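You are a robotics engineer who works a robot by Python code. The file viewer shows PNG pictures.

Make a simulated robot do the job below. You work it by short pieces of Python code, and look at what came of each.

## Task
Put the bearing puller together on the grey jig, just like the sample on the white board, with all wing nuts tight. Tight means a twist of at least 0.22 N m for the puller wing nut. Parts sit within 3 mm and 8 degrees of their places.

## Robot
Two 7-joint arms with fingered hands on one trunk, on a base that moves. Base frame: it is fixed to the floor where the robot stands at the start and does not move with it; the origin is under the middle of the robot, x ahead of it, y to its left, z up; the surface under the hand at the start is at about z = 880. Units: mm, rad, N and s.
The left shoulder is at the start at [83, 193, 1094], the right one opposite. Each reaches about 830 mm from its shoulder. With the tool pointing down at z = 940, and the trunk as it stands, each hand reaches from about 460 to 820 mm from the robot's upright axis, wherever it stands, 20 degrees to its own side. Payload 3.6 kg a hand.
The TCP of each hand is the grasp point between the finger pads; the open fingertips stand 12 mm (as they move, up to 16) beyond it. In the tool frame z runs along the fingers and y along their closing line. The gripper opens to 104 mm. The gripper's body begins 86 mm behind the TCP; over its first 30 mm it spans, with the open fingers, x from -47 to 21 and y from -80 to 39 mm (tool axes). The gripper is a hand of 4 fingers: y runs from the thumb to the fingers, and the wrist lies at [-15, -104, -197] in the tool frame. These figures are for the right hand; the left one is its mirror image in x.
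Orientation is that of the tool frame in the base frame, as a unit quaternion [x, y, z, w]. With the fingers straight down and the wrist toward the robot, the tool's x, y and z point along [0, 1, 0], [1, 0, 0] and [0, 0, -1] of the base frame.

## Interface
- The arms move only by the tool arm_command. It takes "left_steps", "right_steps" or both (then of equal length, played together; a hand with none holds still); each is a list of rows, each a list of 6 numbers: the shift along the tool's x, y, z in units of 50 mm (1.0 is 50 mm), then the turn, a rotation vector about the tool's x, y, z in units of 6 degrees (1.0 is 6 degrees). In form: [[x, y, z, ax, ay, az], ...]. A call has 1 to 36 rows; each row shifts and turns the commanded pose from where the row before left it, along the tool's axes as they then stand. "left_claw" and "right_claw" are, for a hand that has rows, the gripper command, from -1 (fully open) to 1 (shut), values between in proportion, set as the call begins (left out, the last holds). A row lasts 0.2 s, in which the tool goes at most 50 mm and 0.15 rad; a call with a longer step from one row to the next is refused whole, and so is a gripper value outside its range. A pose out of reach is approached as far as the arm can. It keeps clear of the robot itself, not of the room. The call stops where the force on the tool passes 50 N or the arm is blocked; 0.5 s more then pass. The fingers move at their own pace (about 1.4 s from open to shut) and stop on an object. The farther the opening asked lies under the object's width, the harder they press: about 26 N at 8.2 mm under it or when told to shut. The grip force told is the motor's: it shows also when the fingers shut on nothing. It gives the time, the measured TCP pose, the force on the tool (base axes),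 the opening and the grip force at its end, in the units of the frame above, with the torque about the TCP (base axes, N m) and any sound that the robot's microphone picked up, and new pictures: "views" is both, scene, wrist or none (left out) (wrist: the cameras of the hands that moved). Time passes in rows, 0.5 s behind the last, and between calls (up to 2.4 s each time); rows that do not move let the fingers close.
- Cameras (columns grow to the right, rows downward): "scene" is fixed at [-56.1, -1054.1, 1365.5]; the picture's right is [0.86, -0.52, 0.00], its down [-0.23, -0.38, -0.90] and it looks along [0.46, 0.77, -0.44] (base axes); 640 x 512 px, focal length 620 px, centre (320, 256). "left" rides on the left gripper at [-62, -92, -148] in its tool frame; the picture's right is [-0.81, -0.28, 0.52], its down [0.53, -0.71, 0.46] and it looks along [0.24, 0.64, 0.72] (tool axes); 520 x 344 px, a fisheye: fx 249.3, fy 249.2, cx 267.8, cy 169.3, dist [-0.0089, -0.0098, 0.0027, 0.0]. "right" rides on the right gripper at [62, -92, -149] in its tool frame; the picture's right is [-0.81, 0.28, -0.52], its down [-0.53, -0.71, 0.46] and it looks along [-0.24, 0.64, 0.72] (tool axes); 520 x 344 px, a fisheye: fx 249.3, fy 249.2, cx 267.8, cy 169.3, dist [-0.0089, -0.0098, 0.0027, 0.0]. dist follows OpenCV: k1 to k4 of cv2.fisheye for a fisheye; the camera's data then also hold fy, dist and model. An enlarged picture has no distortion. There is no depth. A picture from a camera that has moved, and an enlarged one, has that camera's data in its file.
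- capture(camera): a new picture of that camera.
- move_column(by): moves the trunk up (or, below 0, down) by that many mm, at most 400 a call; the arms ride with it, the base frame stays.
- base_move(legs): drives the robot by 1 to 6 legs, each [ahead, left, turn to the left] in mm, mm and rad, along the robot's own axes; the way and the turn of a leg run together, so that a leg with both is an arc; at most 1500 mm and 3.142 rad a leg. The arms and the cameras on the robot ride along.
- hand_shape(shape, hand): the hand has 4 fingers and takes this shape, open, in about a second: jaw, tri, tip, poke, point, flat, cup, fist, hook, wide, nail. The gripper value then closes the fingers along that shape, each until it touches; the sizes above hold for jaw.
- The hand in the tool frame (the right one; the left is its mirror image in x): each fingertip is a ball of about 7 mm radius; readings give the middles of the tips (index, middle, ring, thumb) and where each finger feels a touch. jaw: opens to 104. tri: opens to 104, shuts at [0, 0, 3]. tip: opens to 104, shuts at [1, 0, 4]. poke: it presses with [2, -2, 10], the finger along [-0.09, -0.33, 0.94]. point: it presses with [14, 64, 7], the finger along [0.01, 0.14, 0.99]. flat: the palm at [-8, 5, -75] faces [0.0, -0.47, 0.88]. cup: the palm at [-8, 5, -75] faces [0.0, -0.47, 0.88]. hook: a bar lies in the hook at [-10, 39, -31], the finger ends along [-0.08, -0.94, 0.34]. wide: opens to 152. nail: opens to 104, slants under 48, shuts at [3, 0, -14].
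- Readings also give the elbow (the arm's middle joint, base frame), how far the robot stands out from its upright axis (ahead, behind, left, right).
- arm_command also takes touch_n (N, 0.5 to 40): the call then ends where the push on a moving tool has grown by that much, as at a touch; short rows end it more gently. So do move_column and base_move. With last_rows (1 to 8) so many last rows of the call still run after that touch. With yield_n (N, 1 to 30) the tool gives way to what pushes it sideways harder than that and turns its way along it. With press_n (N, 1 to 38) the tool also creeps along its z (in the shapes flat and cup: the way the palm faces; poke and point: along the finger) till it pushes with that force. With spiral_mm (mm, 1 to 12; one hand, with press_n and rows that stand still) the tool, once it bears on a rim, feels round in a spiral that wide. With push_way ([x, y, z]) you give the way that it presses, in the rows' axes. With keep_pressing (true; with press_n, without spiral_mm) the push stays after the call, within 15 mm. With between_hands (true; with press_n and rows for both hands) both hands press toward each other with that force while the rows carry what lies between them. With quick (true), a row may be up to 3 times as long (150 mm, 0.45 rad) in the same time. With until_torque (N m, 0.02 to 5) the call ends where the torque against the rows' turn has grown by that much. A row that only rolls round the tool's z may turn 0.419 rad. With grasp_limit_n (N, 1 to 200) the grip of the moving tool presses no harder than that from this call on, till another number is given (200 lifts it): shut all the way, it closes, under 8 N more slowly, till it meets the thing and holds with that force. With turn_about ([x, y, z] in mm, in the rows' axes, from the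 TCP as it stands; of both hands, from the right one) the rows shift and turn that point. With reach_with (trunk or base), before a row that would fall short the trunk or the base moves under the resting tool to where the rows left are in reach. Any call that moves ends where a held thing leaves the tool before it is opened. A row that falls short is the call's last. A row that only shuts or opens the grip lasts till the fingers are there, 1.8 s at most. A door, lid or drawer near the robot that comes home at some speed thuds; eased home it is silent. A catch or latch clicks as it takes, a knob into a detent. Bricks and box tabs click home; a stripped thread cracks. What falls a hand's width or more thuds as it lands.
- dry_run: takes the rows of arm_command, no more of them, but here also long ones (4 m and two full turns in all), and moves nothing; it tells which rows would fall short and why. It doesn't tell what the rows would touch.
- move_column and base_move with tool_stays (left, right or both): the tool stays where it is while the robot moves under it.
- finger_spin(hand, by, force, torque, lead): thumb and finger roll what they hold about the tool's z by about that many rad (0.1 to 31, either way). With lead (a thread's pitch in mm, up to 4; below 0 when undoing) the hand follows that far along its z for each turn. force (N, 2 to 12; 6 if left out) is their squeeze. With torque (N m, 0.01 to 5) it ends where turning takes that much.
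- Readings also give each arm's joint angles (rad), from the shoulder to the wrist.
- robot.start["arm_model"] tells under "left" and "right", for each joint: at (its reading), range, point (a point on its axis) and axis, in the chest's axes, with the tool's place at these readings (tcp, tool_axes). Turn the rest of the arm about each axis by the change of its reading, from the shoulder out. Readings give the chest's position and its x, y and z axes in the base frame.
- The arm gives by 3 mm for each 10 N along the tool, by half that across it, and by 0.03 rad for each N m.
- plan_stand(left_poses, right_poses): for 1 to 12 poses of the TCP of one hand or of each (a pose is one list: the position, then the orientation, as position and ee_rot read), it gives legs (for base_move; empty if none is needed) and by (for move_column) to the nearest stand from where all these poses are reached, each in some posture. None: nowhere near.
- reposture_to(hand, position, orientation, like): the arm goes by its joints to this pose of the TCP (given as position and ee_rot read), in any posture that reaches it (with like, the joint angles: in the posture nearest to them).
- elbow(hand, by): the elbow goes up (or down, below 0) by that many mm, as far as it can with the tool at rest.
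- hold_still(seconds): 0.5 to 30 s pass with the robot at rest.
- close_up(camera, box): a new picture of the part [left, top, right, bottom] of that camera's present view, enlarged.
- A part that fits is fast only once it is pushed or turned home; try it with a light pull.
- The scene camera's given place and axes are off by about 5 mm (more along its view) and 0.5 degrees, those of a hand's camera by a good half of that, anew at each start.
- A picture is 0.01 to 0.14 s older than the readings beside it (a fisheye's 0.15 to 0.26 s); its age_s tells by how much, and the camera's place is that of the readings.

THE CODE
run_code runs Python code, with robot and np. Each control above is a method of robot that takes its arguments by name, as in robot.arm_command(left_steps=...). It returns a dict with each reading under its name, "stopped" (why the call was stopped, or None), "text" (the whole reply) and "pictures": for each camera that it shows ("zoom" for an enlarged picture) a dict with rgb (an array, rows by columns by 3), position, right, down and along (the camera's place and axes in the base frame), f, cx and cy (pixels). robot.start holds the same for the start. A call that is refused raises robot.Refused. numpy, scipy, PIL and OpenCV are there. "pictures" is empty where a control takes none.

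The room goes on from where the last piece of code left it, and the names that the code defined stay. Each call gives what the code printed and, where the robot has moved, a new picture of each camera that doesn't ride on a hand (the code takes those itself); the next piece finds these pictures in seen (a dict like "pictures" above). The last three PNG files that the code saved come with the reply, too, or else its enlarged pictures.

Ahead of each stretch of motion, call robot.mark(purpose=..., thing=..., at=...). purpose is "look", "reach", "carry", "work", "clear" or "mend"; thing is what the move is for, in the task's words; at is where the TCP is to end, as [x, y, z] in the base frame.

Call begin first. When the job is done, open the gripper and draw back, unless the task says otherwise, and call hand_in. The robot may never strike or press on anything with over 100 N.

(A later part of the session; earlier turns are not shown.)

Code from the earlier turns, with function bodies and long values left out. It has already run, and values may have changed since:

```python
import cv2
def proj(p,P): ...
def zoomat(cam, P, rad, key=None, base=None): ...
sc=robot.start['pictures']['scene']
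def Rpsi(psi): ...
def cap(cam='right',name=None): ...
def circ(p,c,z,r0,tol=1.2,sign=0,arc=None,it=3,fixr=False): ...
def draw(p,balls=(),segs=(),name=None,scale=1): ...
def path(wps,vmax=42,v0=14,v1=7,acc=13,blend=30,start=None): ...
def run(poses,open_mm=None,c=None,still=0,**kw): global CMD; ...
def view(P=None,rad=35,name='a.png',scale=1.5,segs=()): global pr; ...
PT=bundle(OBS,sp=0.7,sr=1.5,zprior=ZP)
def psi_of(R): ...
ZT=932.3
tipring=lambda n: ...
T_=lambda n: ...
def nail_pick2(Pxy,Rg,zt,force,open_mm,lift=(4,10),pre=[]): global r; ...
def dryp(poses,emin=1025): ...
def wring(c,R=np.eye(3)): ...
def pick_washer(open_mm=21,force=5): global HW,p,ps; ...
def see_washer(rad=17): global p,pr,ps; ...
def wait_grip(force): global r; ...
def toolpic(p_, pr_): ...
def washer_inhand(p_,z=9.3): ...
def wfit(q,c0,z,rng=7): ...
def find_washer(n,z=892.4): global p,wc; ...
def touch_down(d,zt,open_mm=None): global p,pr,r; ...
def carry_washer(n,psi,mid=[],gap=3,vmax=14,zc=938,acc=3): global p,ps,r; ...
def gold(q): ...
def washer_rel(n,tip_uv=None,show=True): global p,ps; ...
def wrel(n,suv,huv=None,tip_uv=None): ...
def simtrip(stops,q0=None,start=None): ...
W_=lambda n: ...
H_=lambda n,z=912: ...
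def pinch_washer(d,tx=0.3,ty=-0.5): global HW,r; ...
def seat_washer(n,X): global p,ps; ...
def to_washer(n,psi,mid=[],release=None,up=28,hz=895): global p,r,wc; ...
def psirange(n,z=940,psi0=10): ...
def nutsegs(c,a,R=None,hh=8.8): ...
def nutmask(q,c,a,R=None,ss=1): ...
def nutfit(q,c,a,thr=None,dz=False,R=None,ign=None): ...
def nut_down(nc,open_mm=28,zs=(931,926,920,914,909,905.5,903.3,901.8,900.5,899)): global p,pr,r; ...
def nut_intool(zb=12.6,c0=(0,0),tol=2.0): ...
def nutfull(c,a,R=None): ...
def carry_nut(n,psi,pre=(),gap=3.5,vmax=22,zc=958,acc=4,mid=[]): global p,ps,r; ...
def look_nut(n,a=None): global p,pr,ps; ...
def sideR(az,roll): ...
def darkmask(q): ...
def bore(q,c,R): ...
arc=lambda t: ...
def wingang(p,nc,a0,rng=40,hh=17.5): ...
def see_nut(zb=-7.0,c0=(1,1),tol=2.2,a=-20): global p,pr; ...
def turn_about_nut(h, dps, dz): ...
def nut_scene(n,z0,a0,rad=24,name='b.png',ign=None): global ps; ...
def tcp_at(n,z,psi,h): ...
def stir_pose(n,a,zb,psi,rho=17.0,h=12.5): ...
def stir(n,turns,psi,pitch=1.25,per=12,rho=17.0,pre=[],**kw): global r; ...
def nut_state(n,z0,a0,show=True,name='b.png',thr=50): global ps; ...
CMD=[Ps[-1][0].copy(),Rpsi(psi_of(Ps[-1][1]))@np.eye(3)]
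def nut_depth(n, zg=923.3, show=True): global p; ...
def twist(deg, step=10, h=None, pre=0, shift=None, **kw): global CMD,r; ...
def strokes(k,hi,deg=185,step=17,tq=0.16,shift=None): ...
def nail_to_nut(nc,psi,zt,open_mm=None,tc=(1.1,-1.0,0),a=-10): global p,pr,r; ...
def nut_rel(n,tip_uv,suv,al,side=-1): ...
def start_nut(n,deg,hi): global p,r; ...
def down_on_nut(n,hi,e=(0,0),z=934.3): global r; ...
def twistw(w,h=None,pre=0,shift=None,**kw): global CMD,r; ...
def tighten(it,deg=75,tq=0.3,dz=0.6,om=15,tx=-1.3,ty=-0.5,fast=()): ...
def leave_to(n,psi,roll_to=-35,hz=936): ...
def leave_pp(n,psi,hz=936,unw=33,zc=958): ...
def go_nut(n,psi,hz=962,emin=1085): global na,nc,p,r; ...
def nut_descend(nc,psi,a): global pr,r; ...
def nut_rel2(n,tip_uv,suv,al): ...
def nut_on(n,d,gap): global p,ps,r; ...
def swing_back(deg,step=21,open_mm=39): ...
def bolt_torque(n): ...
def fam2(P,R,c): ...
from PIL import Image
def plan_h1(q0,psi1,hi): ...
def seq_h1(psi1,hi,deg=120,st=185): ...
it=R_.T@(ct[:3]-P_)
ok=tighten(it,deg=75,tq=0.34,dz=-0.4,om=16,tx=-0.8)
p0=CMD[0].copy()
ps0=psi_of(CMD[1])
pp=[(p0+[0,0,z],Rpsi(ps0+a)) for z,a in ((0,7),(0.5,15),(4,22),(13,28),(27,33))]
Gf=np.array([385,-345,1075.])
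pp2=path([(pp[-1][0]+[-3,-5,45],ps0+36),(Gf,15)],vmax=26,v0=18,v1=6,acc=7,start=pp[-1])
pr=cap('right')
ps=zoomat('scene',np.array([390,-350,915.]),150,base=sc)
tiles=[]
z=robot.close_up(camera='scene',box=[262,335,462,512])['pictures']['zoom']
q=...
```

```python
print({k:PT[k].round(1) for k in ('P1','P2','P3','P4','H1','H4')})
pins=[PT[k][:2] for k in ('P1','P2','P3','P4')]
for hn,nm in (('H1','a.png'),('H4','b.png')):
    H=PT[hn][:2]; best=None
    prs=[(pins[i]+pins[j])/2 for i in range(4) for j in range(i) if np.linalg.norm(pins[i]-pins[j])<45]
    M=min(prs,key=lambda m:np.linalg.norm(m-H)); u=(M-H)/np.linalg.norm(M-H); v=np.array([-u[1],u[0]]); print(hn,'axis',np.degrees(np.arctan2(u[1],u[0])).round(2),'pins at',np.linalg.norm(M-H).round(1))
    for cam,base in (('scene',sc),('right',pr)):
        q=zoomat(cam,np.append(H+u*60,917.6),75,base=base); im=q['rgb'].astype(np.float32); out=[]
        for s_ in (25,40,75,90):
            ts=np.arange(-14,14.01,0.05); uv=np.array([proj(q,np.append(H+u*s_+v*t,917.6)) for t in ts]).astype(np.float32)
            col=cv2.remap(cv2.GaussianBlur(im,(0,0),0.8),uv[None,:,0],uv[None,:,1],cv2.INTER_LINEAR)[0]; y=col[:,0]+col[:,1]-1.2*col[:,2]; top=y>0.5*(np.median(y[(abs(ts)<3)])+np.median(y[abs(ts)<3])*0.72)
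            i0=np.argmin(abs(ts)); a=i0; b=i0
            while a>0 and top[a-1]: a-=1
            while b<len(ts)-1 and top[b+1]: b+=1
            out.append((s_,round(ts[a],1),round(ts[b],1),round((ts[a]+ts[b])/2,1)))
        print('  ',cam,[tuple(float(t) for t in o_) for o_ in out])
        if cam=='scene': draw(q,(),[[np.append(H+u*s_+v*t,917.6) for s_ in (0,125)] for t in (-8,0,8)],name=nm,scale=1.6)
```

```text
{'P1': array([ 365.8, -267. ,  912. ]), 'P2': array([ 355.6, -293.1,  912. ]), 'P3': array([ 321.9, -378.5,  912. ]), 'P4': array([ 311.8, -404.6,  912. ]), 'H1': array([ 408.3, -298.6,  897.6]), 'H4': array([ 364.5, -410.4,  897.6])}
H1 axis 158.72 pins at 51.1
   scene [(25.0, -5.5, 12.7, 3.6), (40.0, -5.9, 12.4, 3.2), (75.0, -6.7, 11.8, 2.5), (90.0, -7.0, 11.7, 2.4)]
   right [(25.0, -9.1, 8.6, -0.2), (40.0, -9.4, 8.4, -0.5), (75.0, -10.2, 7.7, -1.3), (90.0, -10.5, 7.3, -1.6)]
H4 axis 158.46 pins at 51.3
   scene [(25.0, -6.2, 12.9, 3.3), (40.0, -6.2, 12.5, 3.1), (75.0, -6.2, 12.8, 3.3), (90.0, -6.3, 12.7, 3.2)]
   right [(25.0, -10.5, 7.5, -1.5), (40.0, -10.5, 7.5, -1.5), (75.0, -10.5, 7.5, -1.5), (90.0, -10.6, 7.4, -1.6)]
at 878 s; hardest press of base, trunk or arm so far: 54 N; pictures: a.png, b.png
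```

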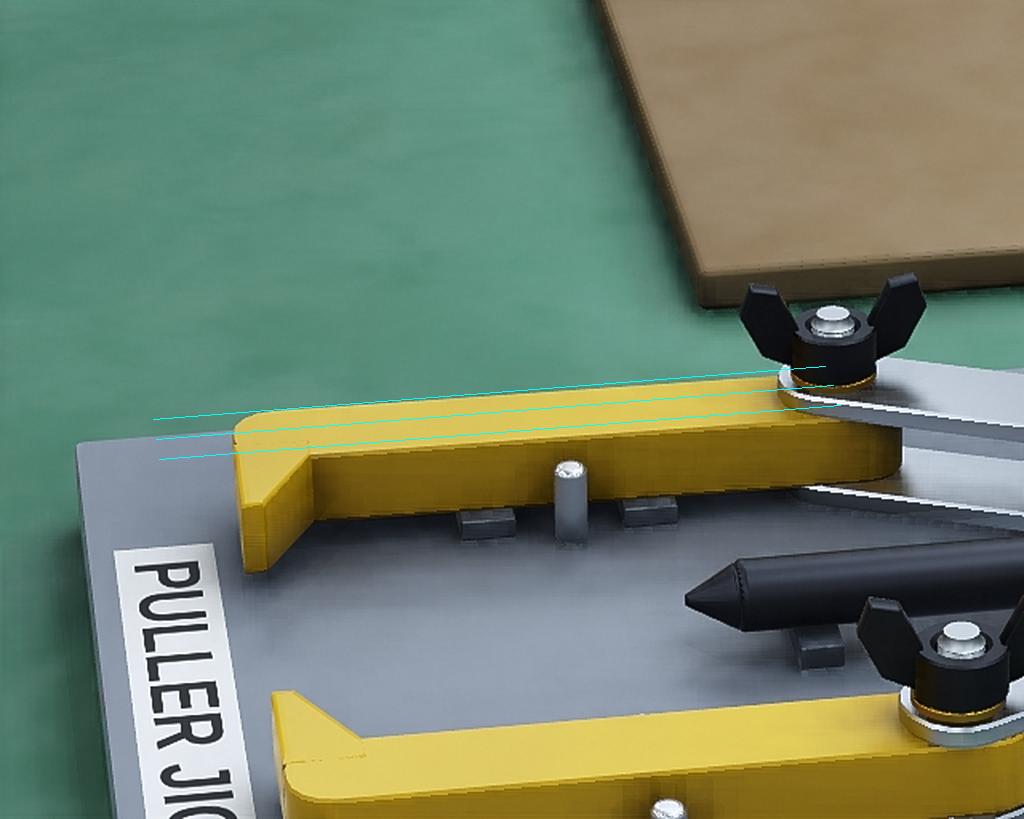

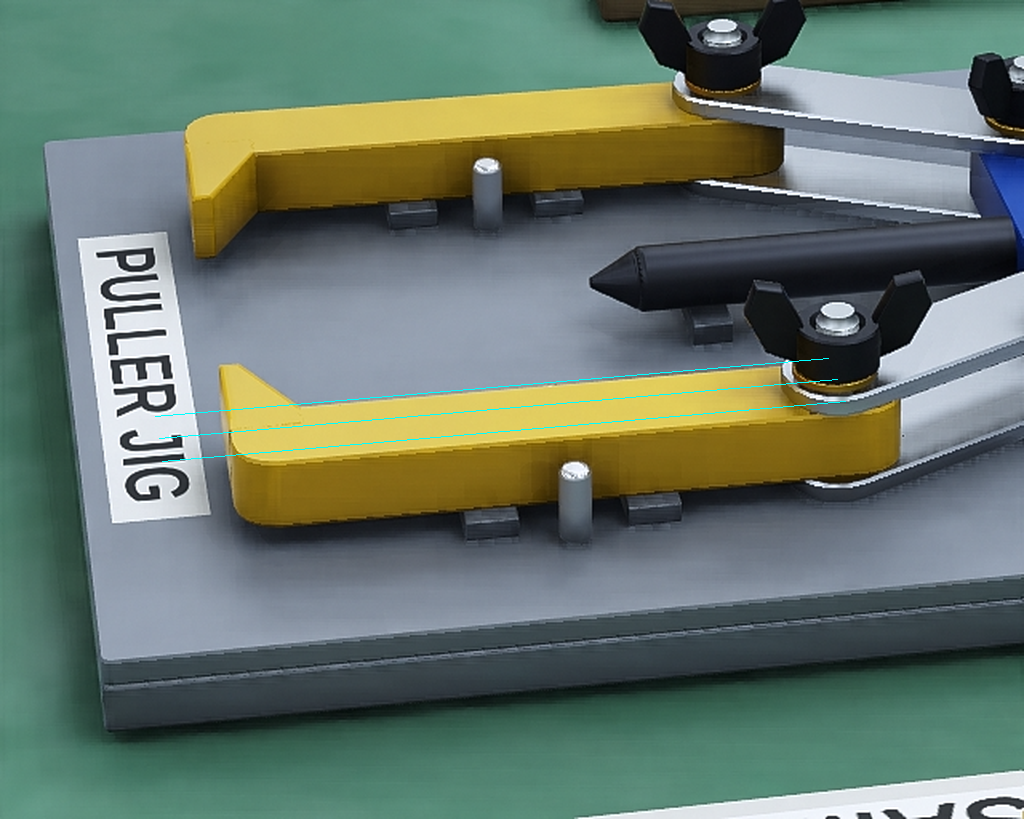

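Request:
hand_in()

```text
Handed in.
```

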